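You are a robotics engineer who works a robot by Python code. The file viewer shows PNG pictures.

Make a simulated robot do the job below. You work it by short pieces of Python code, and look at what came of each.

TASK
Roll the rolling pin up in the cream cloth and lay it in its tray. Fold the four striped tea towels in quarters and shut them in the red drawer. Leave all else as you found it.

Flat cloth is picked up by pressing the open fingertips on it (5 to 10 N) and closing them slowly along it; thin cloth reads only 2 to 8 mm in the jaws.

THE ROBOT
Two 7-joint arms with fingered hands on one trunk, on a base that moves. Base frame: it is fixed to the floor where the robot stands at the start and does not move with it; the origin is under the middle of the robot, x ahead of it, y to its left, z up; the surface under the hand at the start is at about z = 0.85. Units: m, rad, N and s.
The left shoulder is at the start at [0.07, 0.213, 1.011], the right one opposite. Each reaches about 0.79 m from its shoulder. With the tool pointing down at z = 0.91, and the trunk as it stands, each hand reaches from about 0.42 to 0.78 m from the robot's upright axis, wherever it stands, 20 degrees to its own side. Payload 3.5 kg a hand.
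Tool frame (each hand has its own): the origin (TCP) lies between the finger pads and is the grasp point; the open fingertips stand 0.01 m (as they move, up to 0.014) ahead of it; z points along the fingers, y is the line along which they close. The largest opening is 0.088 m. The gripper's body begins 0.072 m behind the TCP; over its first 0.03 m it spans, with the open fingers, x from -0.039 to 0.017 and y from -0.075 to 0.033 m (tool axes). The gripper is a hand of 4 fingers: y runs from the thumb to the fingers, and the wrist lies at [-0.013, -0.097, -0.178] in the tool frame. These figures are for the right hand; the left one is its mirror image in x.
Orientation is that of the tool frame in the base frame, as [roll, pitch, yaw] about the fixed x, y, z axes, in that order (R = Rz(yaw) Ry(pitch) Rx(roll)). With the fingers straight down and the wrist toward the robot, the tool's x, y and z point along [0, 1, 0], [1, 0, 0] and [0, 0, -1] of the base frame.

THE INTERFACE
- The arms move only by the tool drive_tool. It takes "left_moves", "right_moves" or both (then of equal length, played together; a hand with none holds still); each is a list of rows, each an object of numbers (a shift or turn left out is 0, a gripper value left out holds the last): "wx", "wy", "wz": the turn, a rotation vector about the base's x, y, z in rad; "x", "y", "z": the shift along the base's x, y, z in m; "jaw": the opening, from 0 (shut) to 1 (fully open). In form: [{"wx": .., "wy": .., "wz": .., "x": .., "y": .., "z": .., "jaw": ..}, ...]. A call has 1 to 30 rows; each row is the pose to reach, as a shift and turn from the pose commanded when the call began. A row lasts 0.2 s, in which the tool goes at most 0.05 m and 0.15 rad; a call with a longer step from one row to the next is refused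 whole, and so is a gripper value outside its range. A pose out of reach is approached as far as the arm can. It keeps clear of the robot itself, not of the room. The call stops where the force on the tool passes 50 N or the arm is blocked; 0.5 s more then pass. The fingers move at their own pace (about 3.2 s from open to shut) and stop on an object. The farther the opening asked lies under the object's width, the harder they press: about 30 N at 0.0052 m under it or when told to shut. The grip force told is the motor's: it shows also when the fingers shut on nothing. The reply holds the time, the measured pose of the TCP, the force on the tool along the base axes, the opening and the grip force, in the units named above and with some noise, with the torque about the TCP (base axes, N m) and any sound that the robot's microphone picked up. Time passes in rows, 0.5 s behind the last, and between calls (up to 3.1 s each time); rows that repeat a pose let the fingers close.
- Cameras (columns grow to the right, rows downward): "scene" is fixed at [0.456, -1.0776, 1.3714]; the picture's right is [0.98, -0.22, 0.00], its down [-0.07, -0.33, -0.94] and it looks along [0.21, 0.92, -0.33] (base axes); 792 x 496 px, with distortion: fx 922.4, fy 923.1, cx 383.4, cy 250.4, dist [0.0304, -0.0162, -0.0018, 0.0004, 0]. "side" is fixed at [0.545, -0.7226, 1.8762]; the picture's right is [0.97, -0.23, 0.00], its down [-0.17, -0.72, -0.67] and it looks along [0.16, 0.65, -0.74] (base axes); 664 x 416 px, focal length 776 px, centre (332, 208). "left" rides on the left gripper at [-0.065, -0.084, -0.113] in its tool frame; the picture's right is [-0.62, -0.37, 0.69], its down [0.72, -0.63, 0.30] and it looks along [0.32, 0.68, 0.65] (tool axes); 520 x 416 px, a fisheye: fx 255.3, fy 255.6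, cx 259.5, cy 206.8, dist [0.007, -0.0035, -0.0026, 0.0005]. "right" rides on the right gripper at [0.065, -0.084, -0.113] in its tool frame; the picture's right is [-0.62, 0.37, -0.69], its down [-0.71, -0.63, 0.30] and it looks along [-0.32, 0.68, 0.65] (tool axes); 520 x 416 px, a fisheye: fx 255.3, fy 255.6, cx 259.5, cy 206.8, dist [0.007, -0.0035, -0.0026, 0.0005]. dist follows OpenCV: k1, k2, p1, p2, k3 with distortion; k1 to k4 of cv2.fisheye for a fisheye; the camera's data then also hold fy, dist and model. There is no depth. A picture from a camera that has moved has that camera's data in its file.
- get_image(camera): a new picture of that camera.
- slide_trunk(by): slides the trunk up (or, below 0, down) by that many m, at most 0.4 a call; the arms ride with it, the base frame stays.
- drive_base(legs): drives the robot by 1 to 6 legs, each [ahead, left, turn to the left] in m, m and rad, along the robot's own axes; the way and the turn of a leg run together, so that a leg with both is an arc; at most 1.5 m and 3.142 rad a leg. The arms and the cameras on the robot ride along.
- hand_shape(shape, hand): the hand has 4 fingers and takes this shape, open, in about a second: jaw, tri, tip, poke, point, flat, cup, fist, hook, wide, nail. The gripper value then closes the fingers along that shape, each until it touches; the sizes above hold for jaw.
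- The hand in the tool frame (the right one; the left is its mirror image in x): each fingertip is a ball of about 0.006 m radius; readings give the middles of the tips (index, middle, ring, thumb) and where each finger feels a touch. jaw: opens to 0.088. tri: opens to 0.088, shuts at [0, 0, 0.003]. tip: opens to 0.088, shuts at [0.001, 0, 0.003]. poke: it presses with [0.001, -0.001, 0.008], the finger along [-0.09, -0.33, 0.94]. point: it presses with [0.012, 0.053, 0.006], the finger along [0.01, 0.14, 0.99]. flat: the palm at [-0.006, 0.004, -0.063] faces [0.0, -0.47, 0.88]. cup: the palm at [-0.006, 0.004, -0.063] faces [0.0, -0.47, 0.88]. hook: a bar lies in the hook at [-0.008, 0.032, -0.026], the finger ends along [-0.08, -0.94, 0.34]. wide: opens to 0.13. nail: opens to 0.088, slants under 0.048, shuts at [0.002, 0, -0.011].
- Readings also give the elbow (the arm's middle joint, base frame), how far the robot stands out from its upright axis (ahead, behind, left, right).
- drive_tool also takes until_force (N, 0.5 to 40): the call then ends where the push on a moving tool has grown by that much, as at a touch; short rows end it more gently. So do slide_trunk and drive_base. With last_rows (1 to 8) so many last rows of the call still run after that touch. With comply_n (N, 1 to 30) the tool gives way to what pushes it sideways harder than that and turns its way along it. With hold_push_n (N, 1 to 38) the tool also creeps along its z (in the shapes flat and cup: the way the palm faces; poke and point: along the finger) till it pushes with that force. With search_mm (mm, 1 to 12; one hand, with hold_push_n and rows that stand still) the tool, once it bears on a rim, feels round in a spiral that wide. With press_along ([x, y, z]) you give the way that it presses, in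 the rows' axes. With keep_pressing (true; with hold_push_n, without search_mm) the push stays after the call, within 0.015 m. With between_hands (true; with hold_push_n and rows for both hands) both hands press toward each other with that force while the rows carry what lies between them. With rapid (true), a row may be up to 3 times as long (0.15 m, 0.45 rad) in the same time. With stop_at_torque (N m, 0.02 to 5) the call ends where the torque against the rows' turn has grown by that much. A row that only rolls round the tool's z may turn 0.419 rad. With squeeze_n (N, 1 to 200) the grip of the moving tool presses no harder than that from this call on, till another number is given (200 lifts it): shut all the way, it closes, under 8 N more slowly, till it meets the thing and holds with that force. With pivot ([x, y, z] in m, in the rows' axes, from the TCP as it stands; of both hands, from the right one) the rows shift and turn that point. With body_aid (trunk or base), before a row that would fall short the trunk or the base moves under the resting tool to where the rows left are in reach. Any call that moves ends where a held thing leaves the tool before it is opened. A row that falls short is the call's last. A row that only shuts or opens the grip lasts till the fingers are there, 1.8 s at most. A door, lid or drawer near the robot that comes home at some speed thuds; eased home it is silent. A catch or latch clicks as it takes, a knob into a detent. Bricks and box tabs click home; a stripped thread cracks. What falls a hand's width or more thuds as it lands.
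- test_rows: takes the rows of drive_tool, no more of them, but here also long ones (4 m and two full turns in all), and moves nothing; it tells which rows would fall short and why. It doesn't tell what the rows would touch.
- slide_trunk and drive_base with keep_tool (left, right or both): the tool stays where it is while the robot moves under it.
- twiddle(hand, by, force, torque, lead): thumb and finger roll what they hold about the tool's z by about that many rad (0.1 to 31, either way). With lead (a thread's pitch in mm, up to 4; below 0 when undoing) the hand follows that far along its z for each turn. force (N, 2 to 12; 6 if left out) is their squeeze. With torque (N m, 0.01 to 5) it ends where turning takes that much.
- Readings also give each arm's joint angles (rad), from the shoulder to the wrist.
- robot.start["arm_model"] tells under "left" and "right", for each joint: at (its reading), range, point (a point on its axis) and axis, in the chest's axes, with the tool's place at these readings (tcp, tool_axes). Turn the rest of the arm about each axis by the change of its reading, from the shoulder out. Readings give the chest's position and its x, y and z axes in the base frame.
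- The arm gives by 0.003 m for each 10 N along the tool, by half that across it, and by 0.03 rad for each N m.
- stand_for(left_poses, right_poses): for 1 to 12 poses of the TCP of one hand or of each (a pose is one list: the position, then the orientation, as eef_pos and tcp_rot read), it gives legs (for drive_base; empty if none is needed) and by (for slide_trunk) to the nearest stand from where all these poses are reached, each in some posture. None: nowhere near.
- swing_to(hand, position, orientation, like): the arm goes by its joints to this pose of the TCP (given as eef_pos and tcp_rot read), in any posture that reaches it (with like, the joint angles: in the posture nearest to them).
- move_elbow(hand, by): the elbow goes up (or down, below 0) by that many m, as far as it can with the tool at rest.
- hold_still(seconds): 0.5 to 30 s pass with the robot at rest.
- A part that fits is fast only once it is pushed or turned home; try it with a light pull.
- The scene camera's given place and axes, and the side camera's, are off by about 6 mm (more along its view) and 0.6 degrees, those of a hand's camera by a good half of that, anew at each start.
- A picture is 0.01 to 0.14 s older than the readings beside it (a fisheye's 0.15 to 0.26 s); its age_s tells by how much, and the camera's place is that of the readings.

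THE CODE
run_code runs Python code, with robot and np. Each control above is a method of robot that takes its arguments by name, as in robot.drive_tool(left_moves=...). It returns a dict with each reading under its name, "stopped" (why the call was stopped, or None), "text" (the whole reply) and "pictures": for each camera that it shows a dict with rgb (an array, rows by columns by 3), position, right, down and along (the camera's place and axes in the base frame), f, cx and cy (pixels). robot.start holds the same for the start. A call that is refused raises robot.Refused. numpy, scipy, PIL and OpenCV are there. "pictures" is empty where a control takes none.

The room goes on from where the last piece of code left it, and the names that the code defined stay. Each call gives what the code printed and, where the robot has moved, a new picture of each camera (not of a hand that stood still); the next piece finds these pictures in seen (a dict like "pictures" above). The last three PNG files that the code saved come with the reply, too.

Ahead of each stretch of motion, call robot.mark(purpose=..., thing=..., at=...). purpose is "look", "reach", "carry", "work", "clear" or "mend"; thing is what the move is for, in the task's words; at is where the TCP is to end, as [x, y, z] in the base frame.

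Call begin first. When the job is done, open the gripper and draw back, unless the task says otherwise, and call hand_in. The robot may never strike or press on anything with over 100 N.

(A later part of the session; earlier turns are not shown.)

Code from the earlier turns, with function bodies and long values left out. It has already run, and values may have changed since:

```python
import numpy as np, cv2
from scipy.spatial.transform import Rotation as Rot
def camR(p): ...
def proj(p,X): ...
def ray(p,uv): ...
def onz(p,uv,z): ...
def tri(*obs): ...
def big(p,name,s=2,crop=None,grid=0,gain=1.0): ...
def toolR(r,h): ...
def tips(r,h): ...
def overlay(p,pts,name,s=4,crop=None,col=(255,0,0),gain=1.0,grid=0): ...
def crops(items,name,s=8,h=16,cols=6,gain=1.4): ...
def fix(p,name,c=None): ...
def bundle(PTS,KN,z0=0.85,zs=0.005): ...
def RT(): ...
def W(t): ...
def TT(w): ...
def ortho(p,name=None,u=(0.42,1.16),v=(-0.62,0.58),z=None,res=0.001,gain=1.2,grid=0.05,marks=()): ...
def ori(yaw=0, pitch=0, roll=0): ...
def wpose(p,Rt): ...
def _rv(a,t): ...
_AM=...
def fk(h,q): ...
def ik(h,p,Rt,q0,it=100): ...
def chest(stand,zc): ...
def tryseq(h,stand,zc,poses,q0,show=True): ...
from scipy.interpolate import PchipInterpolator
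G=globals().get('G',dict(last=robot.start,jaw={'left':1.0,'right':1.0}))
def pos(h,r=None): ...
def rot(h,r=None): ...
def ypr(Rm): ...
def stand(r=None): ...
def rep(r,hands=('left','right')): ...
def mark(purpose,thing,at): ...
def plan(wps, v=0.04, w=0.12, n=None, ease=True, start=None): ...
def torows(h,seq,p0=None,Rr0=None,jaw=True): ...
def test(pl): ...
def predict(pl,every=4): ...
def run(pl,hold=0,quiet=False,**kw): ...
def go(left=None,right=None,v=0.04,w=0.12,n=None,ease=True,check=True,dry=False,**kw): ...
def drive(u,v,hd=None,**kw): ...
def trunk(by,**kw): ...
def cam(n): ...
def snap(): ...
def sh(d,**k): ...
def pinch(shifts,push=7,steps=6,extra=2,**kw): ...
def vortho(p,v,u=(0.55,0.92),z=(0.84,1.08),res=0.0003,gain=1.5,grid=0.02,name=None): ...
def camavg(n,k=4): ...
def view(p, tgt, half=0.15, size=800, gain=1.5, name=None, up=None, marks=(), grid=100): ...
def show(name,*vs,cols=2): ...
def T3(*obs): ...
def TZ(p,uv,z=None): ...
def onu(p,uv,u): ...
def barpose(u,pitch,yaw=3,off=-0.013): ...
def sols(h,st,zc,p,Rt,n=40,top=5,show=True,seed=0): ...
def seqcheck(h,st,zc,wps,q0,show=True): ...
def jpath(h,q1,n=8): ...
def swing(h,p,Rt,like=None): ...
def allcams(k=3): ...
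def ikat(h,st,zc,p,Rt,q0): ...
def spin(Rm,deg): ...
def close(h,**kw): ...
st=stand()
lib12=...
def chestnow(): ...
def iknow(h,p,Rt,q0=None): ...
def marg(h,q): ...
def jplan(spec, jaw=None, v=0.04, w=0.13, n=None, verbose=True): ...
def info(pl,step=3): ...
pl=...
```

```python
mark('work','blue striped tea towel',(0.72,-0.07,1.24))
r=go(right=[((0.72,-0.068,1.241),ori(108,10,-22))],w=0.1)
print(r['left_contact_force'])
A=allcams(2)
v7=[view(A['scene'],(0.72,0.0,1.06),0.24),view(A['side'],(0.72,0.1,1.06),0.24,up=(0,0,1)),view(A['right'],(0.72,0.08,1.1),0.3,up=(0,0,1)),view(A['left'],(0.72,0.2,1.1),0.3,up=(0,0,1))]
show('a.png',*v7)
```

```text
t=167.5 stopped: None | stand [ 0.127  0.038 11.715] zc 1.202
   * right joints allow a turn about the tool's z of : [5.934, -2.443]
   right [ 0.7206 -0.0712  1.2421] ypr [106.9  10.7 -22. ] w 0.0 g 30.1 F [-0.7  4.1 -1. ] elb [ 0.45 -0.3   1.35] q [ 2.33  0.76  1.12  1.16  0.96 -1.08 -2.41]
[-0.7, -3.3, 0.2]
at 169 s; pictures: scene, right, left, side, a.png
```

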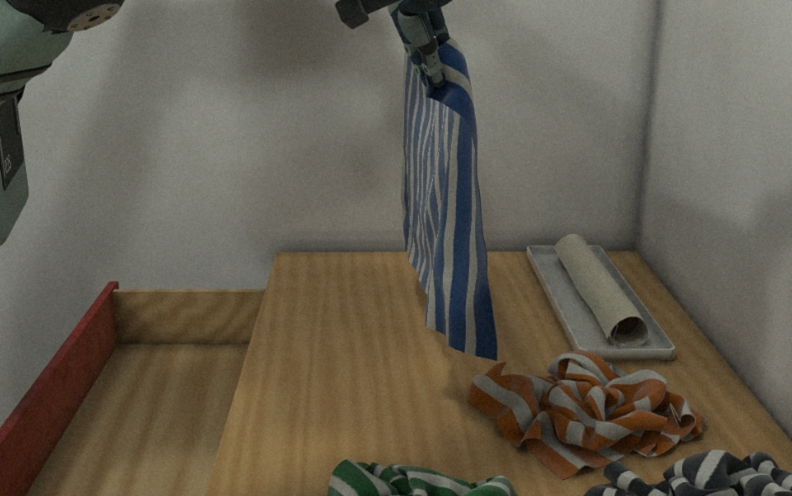

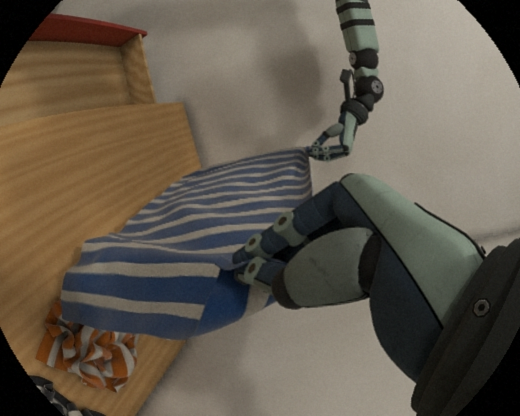

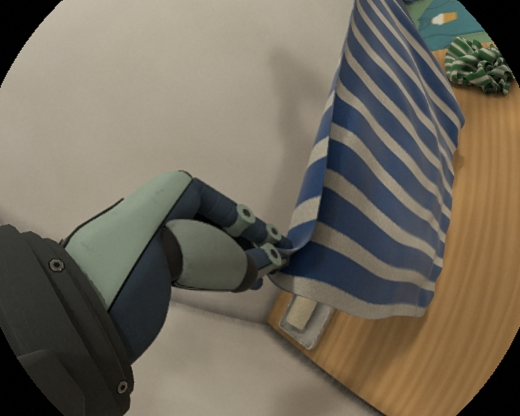

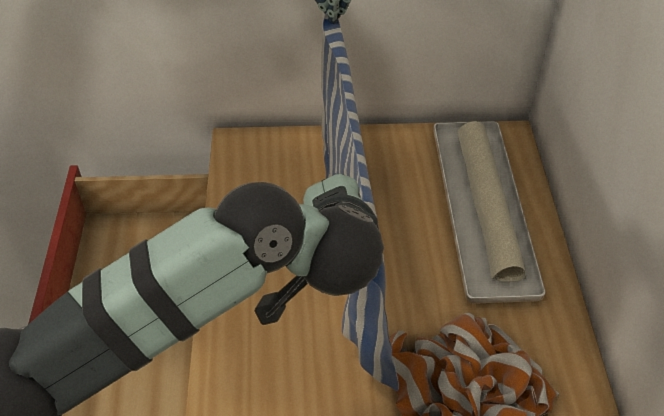

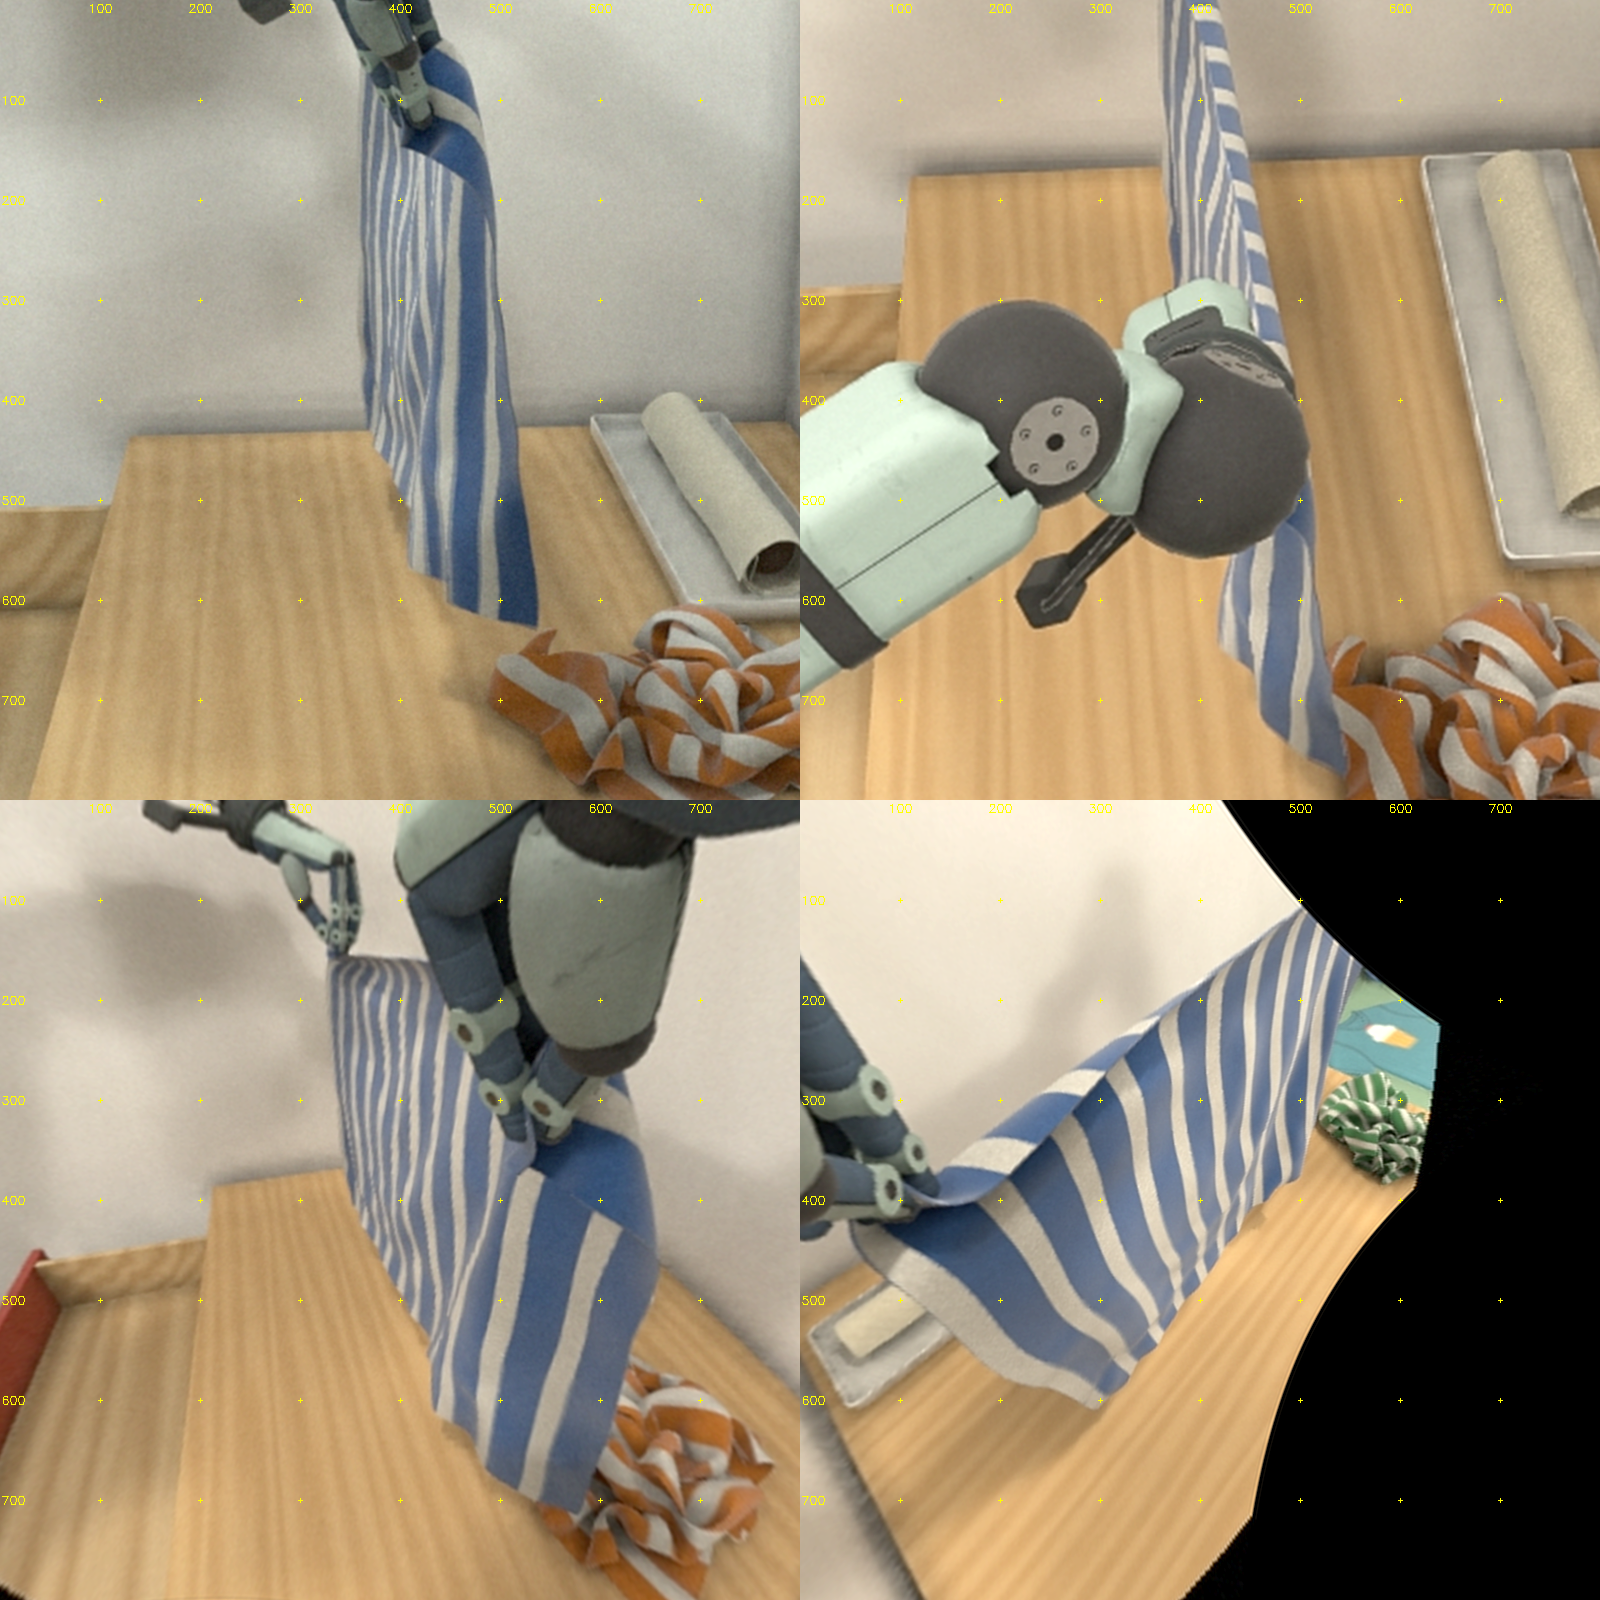

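```python
mark('work','blue striped tea towel',(0.505,-0.065,1.035))
path=[(0.70,1.195),(0.645,1.15),(0.54,1.10),(0.505,1.035)]
wl=[((u,0.3395,z),ori(-25,8)) for u,z in path]; wr=[((u,-0.064,z),ori(105,8,-12)) for u,z in path]
pl=go(left=wl,right=wr,v=0.02,dry=True)
```

```text
17 rows ['every row is in reach']
  predict left max err 0.0001 elbow max v 0.440 end [0.22 0.44 1.43] q [ 2.83  0.56 -0.2   2.34 -0.24  0.04 -1.09]
  predict right max err 0.0000 elbow max v -0.293 end [ 0.37 -0.42  1.23] q [ 2.07  1.39  1.23  2.36  0.81 -0.44 -2.06]
at 169 s; pictures: scene, side
```

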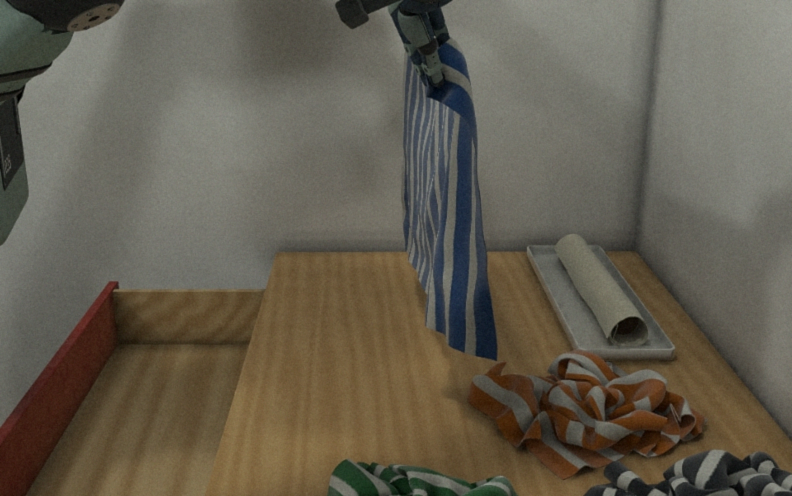

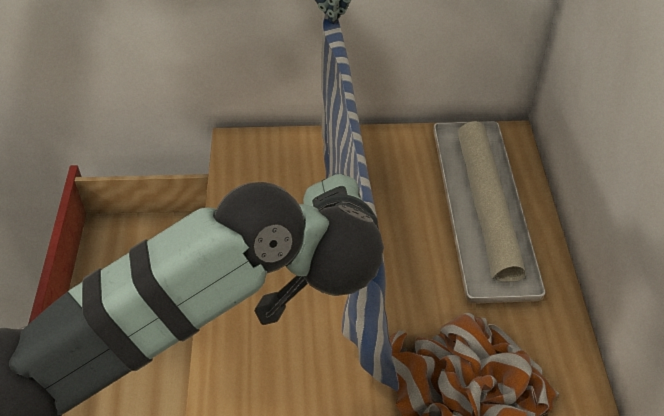

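```python
path=[(0.715,1.195),(0.66,1.15),(0.56,1.10),(0.515,1.035)]
wl=[((u,0.3395,z),ori(-25,8)) for u,z in path]; wr=[((u,-0.064,z),ori(105,8,-12)) for u,z in path]
r=go(left=wl,right=wr,v=0.02)
A=allcams(2)
def table(name='a.png',cams=('side','scene','left','right'),u=(0.45,0.9),v=(-0.2,0.5),res=0.00085,z=0.856,marks=()):
    show(name,*[ortho(A[n],None,u=u,v=v,res=res,z=z,gain=1.5,marks=marks) for n in cams])
table()
```

```text
t=173.5 stopped: None | stand [ 0.127  0.038 11.715] zc 1.202
   * left joints allow a turn about the tool's z of : [2.793, -4.363]
   * right joints allow a turn about the tool's z of : [0.524, -1.047]
   left [0.5159 0.3401 1.0351] ypr [-24.9   7.9   0.3] w 0.0 g 30.1 F [-0.1 -1.1  0.3] elb [0.22 0.46 1.42] q [ 2.82  0.64 -0.11  2.31 -0.12  0.03 -1.08]
   right [ 0.5152 -0.0634  1.034 ] ypr [105.2   7.7 -12.4] w 0.0 g 30.4 F [-0.6  1.2 -0.5] elb [ 0.37 -0.42  1.23] q [ 2.04  1.37  1.25  2.33  0.81 -0.44 -2.08]
at 174 s; pictures: scene, right, left, side, a.png
```

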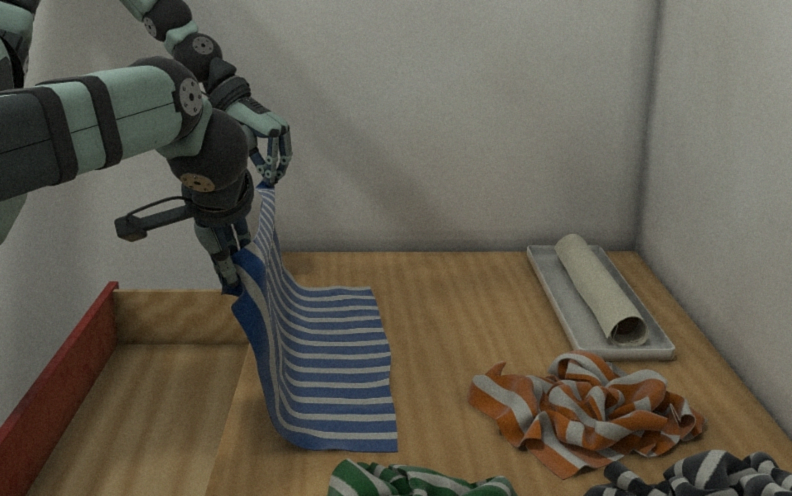

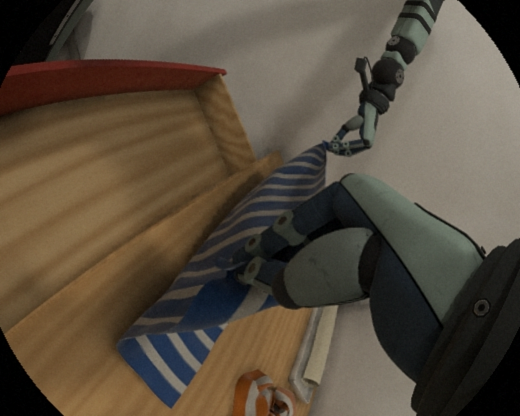

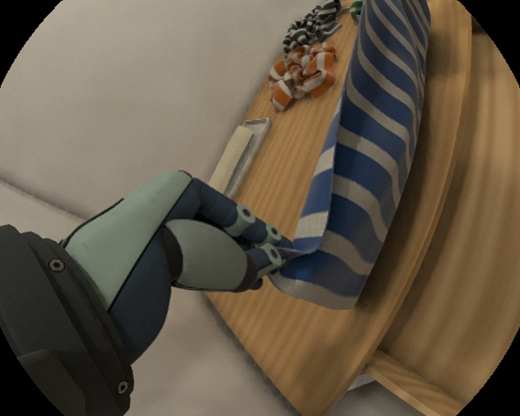

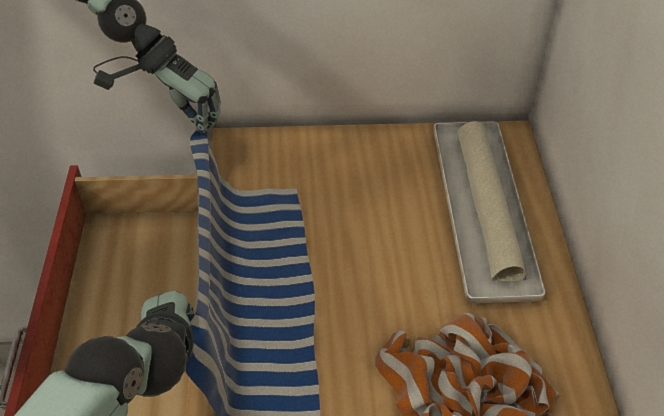

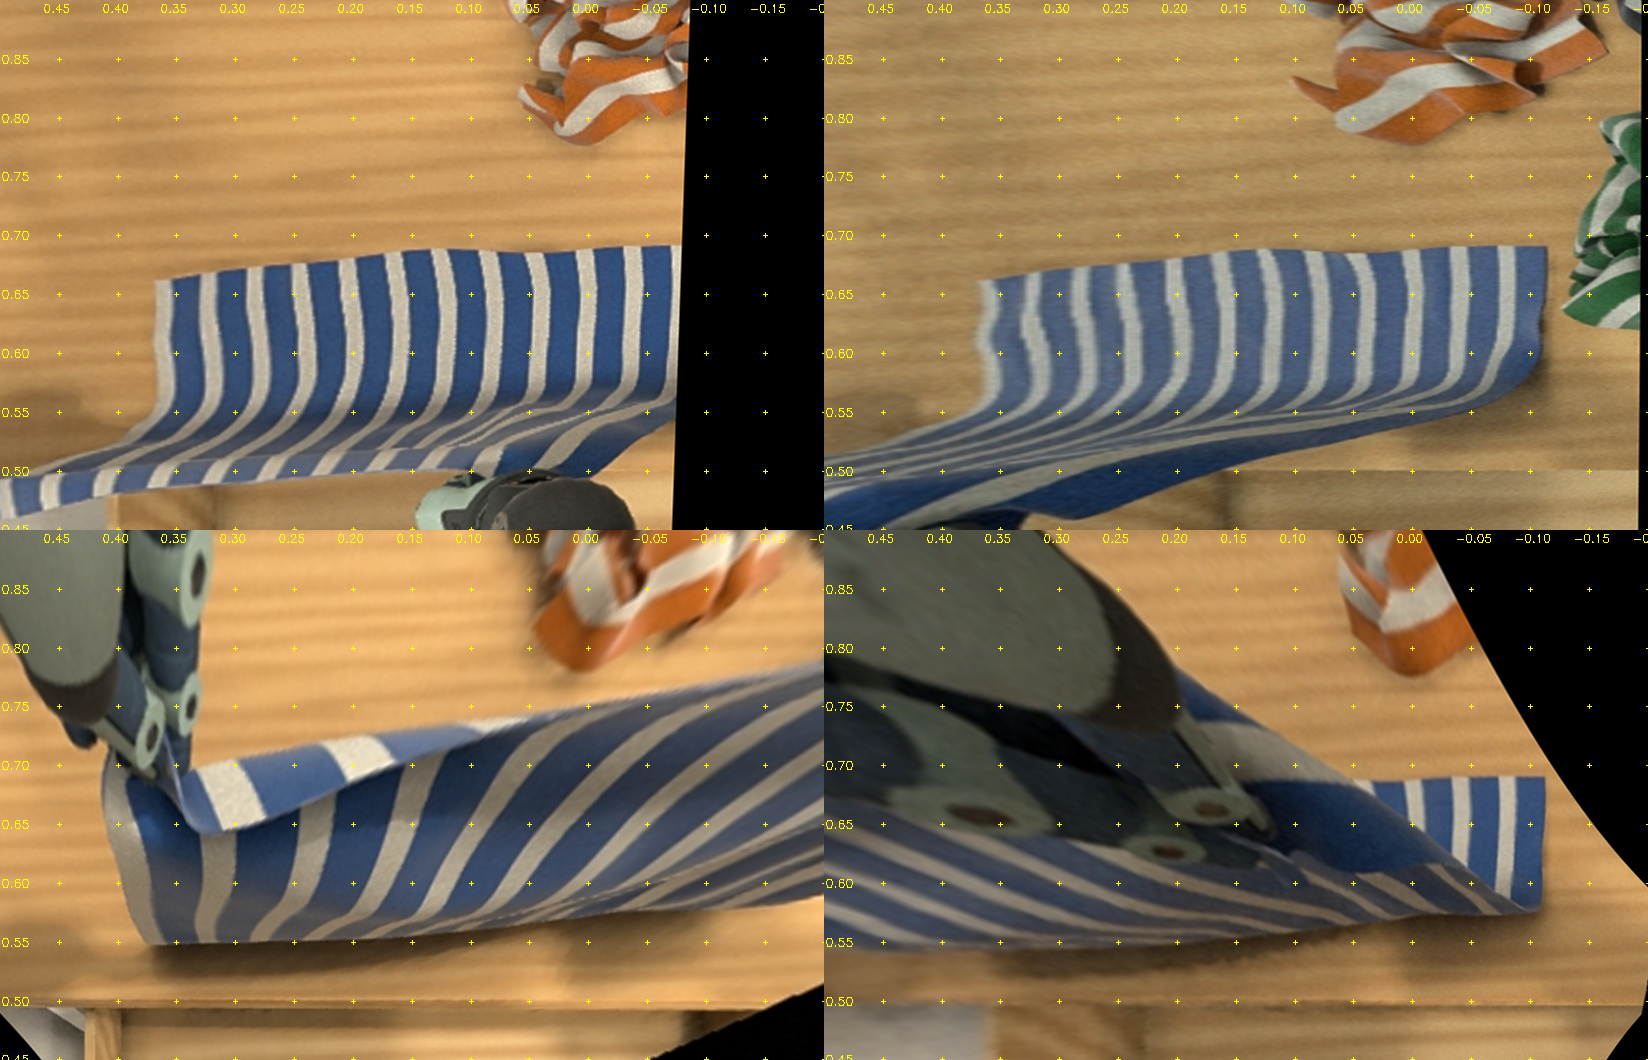

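```python
print('hanging corner',T3((v7[0],(539,625)),(v7[1],(545,778))))
wl=[((0.515,0.34,1.005),ori(-18,4)),((0.57,0.341,0.968),ori(-10,0)),((0.615,0.342,0.918),ori(-3,-3)),((0.636,0.342,0.884),ori(2,-5))]
wr=[((0.535,-0.066,1.005),ori(112,5,-8)),((0.595,-0.071,0.968),ori(122,2,-4)),((0.641,-0.077,0.918),ori(130,0,0)),((0.662,-0.08,0.884),ori(134,0,0))]
pl=go(left=wl,right=wr,v=0.018,dry=True)
```

```text
hanging corner (array([ 0.7923, -0.1018,  0.9579]), [0.0004, 0.0004])
13 rows ['every row is in reach']
  predict left max err 0.0001 elbow max v 0.454 end [0.4  0.38 1.32] q [ 2.08  0.26  0.24  1.7   0.15  0.14 -0.39]
  predict right max err 0.0001 elbow max v -0.217 end [ 0.53 -0.22  1.22] q [ 1.72  0.47  0.78  1.06  0.85 -1.09 -2.94]
at 174 s; pictures: scene, side
```

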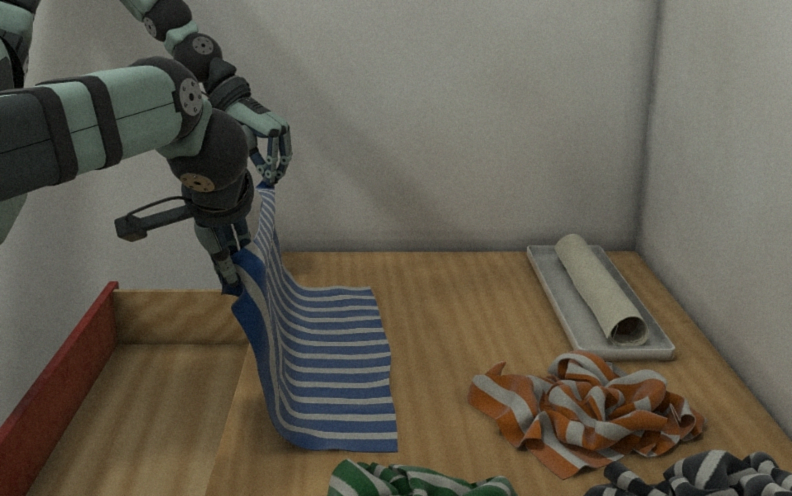

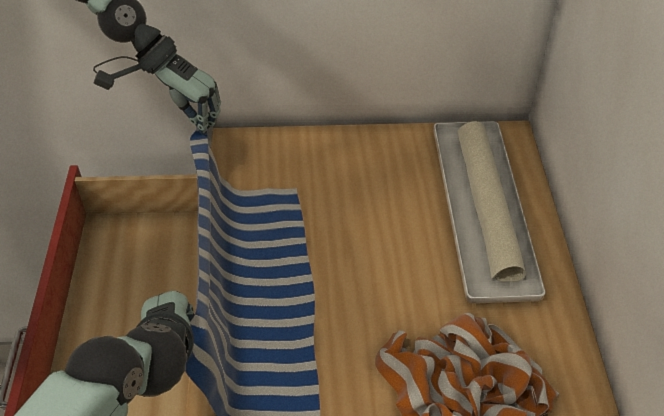

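```python
mark('work','blue striped tea towel',(0.66,-0.078,0.884))
wl=[((0.525,0.34,1.0),ori(-18,4)),((0.575,0.341,0.962),ori(-10,0)),((0.615,0.342,0.915),ori(-3,-3)),((0.634,0.342,0.884),ori(2,-5))]
wr=[((0.545,-0.066,1.0),ori(110,5,-8)),((0.598,-0.070,0.962),ori(118,2,-4)),((0.641,-0.075,0.915),ori(124,0,0)),((0.660,-0.078,0.884),ori(127,0,0))]
r=go(left=wl,right=wr,v=0.016)
A=allcams(2); table(u=(0.46,0.76),v=(-0.18,0.44),res=0.00075,z=0.86)
```

```text
t=177.1 stopped: None | stand [ 0.127  0.038 11.715] zc 1.203
   * left joints allow a turn about the tool's z of : [1.92, -1.745]
   * right joints allow a turn about the tool's z of : [5.76, -1.745]
   left [0.6338 0.3408 0.884 ] ypr [ 2.1 -4.8 -0.1] w 0.0 g 29.9 F [-0.4 -0.2  0.4] elb [0.4  0.38 1.32] q [ 2.1   0.27  0.23  1.74  0.14  0.17 -0.38]
   right [ 0.6597 -0.0781  0.8832] ypr [127.1   0.2   0. ] w 0.0 g 29.5 F [-0.9  0.8 -0.3] elb [ 0.52 -0.24  1.23] q [ 1.76  0.57  0.81  1.2   0.73 -0.99 -2.74]
at 177 s; pictures: scene, right, left, side, a.png
```

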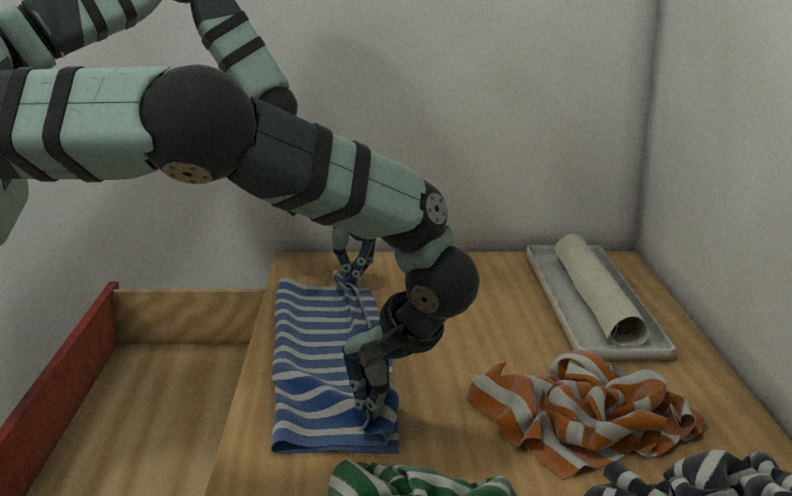

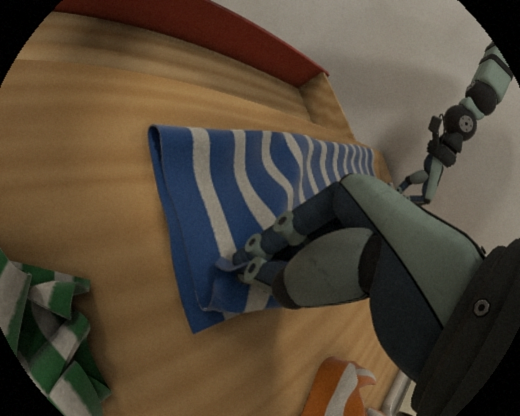

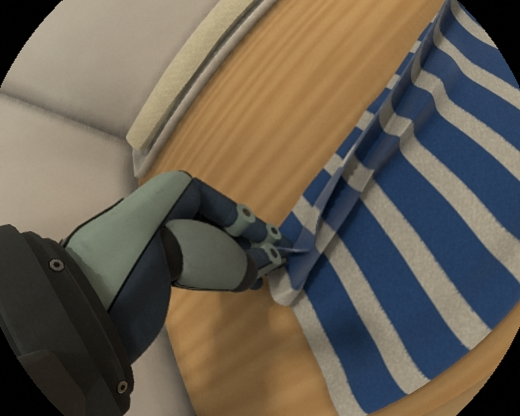

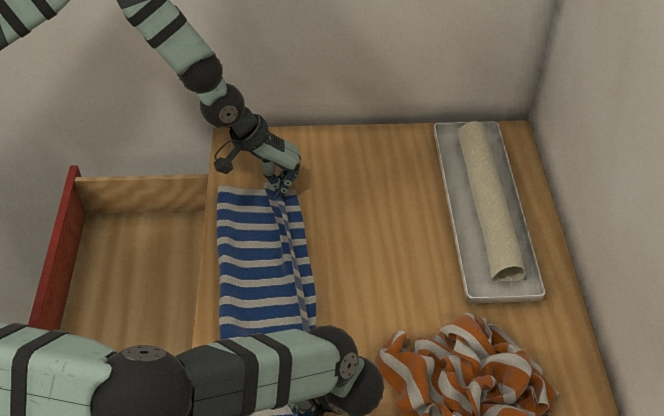

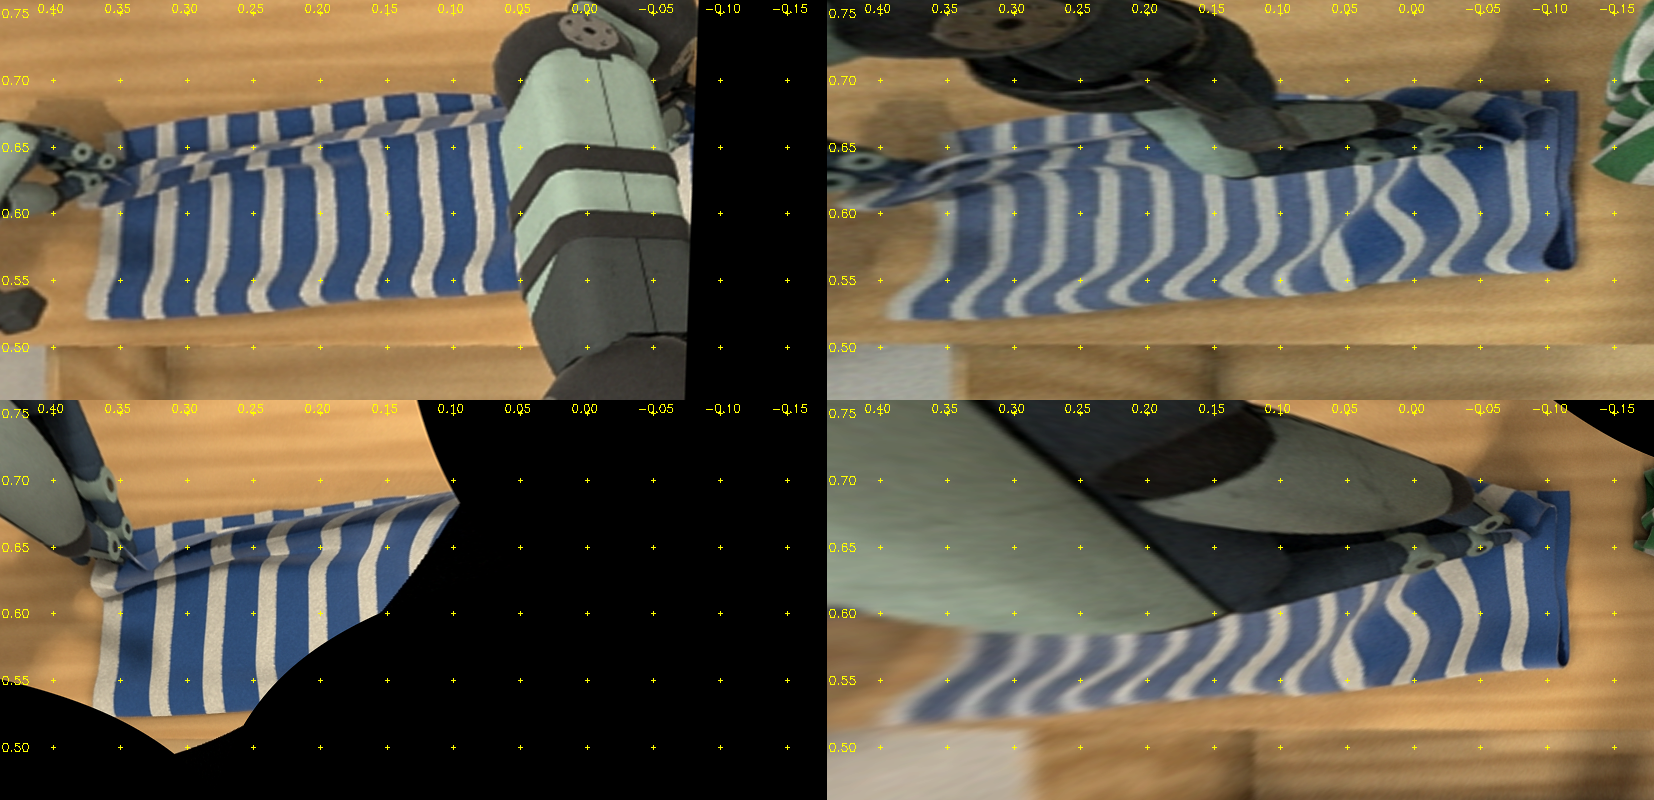

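```python
mark('mend','blue striped tea towel',(0.665,-0.088,0.884))
wl=[((0.605,0.341,0.95),ori(0,-6)),((0.54,0.341,1.0),ori(-5,-10)),((0.485,0.341,0.998),ori(-8,-12)),((0.535,0.342,0.992),ori(-5,-10)),((0.60,0.343,0.952),ori(0,-7)),((0.638,0.343,0.886),ori(2,-5))]
wr=[((0.633,-0.078,0.95),ori(125,0)),((0.568,-0.077,1.0),ori(123,0)),((0.513,-0.077,0.998),ori(122,0)),((0.563,-0.08,0.992),ori(123,0)),((0.628,-0.085,0.952),ori(125,0)),((0.666,-0.089,0.886),ori(127,0))]
pl=go(left=wl,right=wr,v=0.022,dry=True)
```

```text
20 rows ['every row is in reach']
  predict left max err 0.0002 elbow max v 0.405 end [0.4  0.38 1.32] q [ 2.09  0.26  0.24  1.7   0.14  0.14 -0.39]
  predict right max err 0.0002 elbow max v -0.241 end [ 0.52 -0.24  1.23] q [ 1.75  0.56  0.79  1.14  0.75 -1.03 -2.78]
at 177 s; pictures: scene, side
```

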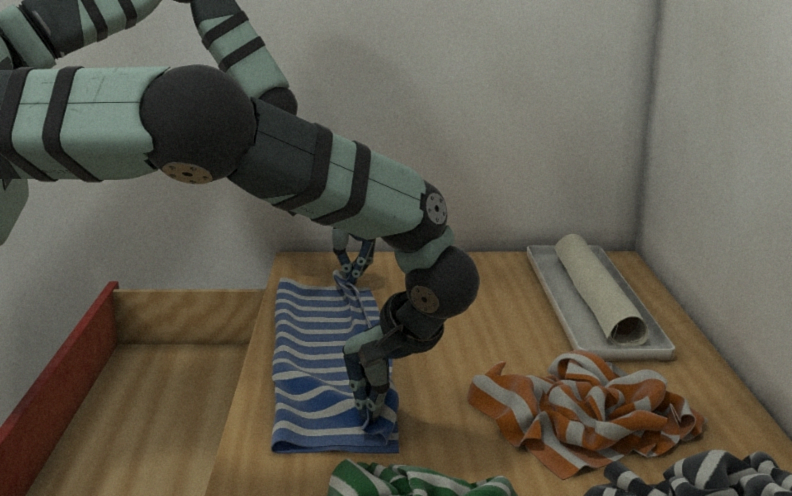

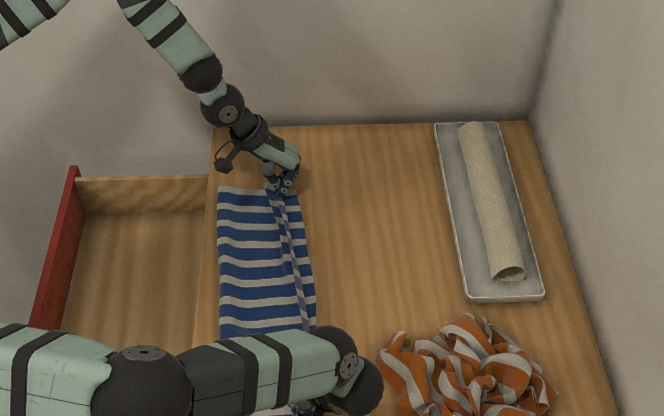

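```python
import inspect
print(wl); print(wr)
print(pos('left'),pos('right'),stand())
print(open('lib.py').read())
```

```text
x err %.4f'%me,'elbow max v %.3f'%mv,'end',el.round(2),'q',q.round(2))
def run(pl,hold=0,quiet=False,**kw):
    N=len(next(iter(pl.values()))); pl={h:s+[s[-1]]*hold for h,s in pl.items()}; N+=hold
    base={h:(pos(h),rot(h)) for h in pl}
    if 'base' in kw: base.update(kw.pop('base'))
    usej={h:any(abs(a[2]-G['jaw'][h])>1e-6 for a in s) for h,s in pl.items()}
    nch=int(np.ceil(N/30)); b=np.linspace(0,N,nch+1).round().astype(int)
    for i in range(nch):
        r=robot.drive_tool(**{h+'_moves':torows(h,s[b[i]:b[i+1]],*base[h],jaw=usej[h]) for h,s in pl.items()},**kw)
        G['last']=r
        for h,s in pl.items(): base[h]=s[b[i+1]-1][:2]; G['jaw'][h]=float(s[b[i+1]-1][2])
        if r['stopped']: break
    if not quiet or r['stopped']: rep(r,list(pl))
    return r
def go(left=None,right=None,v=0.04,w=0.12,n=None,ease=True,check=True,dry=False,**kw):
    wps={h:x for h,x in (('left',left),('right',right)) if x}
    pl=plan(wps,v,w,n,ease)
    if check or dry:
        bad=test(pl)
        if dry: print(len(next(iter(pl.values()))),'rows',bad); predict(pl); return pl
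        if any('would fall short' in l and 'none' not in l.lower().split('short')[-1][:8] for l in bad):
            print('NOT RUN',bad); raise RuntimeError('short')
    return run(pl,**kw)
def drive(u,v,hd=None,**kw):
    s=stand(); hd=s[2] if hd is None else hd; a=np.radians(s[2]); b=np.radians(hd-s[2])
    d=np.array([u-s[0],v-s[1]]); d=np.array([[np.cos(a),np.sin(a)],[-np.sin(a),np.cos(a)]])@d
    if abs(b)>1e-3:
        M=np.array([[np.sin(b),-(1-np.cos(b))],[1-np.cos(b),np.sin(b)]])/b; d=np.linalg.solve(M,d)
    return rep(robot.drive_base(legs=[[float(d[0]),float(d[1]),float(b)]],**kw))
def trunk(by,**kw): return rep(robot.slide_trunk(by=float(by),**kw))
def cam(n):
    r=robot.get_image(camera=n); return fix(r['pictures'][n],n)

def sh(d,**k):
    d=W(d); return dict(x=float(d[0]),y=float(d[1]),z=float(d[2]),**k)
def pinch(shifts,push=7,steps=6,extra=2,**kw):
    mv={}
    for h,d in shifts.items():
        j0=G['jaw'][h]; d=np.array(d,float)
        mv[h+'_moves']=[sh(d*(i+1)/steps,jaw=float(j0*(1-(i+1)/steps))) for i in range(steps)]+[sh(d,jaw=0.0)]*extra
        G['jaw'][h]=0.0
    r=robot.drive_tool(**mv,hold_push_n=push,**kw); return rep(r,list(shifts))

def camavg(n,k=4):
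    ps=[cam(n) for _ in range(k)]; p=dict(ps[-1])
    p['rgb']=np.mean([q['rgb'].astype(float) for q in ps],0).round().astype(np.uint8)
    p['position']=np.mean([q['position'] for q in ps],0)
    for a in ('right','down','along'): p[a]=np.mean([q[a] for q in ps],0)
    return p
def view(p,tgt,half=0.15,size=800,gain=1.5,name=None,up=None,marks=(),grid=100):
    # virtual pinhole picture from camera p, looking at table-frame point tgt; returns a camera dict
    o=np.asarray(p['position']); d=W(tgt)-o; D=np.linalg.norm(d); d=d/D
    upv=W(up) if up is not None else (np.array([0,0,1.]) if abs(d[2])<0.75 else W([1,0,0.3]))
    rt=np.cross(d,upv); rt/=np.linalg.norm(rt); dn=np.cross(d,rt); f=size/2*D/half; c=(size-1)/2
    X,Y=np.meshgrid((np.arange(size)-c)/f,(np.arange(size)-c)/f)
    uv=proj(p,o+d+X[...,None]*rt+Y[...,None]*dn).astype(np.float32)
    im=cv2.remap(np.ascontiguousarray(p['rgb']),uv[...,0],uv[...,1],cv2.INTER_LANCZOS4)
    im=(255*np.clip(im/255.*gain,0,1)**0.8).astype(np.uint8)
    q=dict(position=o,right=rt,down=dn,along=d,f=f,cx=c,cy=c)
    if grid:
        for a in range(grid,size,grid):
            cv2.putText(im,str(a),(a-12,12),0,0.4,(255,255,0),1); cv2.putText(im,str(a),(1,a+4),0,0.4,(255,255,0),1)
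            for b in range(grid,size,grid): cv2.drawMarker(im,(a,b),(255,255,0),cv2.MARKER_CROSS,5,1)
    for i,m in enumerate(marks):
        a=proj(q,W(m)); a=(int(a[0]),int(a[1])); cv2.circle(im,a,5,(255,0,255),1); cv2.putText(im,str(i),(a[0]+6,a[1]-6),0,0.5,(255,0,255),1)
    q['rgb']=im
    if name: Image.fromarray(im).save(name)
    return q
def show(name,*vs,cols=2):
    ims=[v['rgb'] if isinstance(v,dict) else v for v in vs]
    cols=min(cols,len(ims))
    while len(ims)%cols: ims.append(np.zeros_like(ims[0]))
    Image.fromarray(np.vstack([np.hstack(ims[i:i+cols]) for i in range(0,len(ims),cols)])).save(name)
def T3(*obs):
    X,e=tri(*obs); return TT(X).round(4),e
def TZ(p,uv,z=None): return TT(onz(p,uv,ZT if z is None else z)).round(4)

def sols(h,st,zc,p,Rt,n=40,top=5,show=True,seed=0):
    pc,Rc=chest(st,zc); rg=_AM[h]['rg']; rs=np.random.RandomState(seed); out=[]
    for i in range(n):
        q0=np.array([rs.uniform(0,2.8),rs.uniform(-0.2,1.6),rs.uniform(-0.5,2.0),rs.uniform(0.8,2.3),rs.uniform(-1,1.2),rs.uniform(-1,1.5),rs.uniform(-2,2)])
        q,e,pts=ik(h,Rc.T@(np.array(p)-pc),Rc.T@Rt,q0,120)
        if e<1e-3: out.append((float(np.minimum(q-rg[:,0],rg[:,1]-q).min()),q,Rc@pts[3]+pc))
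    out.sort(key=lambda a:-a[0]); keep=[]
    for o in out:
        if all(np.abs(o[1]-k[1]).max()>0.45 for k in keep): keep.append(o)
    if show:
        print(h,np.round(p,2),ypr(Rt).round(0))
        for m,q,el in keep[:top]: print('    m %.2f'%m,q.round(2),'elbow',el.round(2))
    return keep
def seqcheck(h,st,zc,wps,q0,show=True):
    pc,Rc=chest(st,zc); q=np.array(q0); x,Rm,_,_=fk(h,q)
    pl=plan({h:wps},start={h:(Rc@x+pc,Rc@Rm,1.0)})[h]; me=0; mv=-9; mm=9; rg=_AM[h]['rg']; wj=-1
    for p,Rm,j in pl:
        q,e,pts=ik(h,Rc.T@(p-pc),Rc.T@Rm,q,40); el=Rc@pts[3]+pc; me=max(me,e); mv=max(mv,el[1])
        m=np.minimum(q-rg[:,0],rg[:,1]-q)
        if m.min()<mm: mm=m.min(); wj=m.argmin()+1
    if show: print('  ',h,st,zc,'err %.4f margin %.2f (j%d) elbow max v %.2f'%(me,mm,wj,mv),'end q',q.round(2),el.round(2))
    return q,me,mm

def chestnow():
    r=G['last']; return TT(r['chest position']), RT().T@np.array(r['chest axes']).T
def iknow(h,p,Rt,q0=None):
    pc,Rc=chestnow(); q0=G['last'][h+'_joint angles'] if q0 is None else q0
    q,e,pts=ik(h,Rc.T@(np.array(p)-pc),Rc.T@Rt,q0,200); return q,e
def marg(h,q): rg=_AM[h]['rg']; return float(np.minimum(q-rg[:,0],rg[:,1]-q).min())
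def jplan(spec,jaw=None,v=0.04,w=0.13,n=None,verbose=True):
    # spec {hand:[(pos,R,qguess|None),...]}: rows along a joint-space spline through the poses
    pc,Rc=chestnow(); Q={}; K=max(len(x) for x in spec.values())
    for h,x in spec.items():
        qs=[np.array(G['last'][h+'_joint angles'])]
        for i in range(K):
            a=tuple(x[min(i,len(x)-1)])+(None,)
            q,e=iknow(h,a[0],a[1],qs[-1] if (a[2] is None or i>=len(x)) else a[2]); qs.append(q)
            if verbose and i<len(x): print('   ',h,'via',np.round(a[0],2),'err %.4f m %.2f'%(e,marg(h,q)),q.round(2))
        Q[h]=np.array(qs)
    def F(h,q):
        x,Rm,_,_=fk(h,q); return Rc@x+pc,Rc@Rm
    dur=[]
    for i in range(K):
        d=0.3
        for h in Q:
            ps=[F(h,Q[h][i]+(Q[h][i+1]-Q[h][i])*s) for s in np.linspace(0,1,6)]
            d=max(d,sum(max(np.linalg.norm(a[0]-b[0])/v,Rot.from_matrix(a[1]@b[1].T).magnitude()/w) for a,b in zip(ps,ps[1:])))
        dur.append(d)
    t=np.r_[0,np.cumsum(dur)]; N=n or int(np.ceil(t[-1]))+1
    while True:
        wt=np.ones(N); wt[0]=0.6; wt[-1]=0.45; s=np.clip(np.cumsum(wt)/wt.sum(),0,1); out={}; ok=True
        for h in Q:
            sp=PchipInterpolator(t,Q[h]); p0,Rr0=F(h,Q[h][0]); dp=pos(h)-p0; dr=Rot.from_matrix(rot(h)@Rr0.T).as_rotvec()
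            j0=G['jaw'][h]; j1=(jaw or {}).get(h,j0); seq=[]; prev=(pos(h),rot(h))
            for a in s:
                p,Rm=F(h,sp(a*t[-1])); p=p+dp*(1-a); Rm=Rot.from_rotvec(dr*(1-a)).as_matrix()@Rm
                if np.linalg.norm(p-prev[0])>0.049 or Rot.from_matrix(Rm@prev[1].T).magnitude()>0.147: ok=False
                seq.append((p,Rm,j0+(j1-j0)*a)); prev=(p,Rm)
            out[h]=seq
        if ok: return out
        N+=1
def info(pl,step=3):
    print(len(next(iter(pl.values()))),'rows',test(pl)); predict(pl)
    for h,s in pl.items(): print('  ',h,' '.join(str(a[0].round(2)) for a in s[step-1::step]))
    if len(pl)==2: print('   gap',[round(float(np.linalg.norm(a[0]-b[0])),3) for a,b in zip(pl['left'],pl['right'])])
at 177 s; pictures: none, as the robot has not moved
```

```python
for w_ in (wl,wr):
    for a in w_: print(np.round(a[0],3),ypr(a[1]).round(0),a[2:] )
print(pos('left'),pos('right'),stand())
A=allcams(2)
show('b.png',view(A['scene'],(0.62,0.12,0.88),0.33),view(A['side'],(0.62,0.12,0.88),0.33))
show('c.png',A['left']['rgb'],A['right']['rgb'])
```

```text
[0.605 0.341 0.95 ] [ 0. -6.  0.] ()
[0.54  0.341 1.   ] [ -5. -10.  -0.] ()
[0.485 0.341 0.998] [ -8. -12.   0.] ()
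[0.535 0.342 0.992] [ -5. -10.  -0.] ()
[0.6   0.343 0.952] [ 0. -7.  0.] ()
[0.638 0.343 0.886] [ 2. -5.  0.] ()
[ 0.633 -0.078  0.95 ] [125.  -0.   0.] ()
[ 0.568 -0.077  1.   ] [123.  -0.   0.] ()
[ 0.513 -0.077  0.998] [122.  -0.   0.] ()
[ 0.563 -0.08   0.992] [123.  -0.   0.] ()
[ 0.628 -0.085  0.952] [125.  -0.   0.] ()
[ 0.666 -0.089  0.886] [127.  -0.   0.] ()
[0.63381669 0.34080745 0.884     ] [ 0.6596877  -0.07814751  0.8832    ] (np.float64(0.12712970996312398), np.float64(0.03763159370385452), np.float64(11.714591559026164))
at 177 s; pictures: b.png, c.png
```

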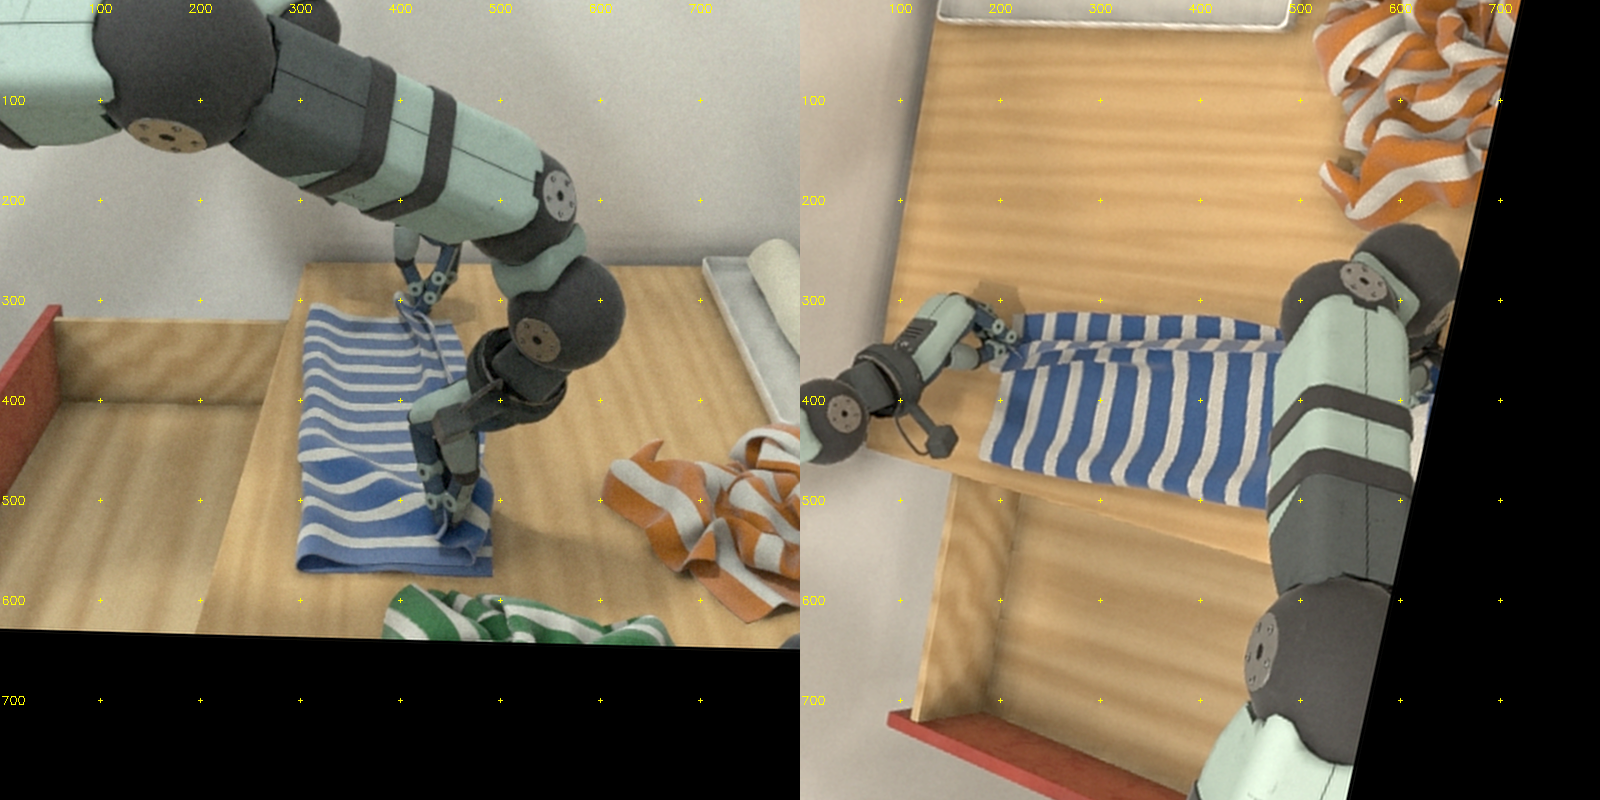

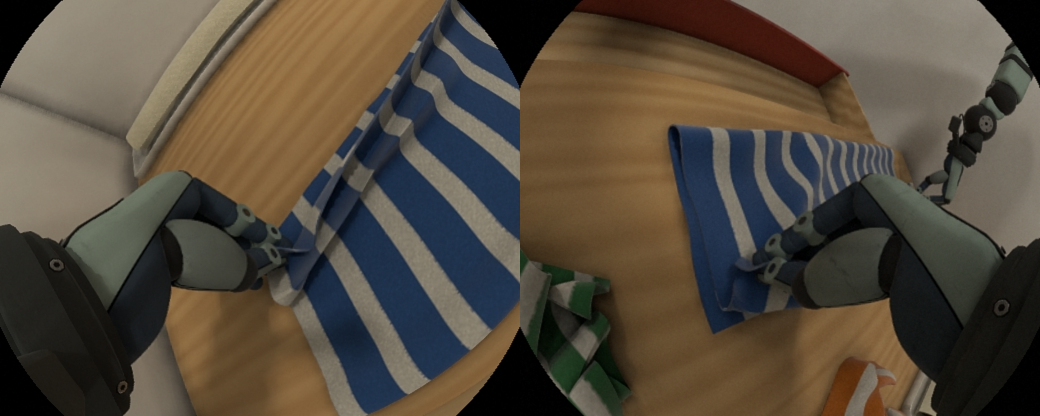

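```python
mark('mend','blue striped tea towel',(0.665,-0.088,0.884))
r=go(left=wl,right=wr,v=0.022)
```

```text
t=181.7 stopped: None | stand [ 0.127  0.038 11.715] zc 1.203
   * left joints allow a turn about the tool's z of : [1.92, -1.745]
   * right joints allow a turn about the tool's z of : [5.934, -1.92]
   left [0.6378 0.3412 0.886 ] ypr [ 1.6 -5.1 -0.3] w 0.0 g 29.6 F [ 0.1 -3.3  1. ] elb [0.4  0.38 1.32] q [ 2.09  0.27  0.24  1.71  0.14  0.14 -0.39]
   right [ 0.6666 -0.0879  0.8858] ypr [127.4  -0.3   0. ] w 0.0 g 30.3 F [-1.   3.4 -0.6] elb [ 0.52 -0.24  1.24] q [ 1.8   0.55  0.69  1.19  0.59 -1.04 -2.66]
at 182 s; pictures: scene, right, left, side
```

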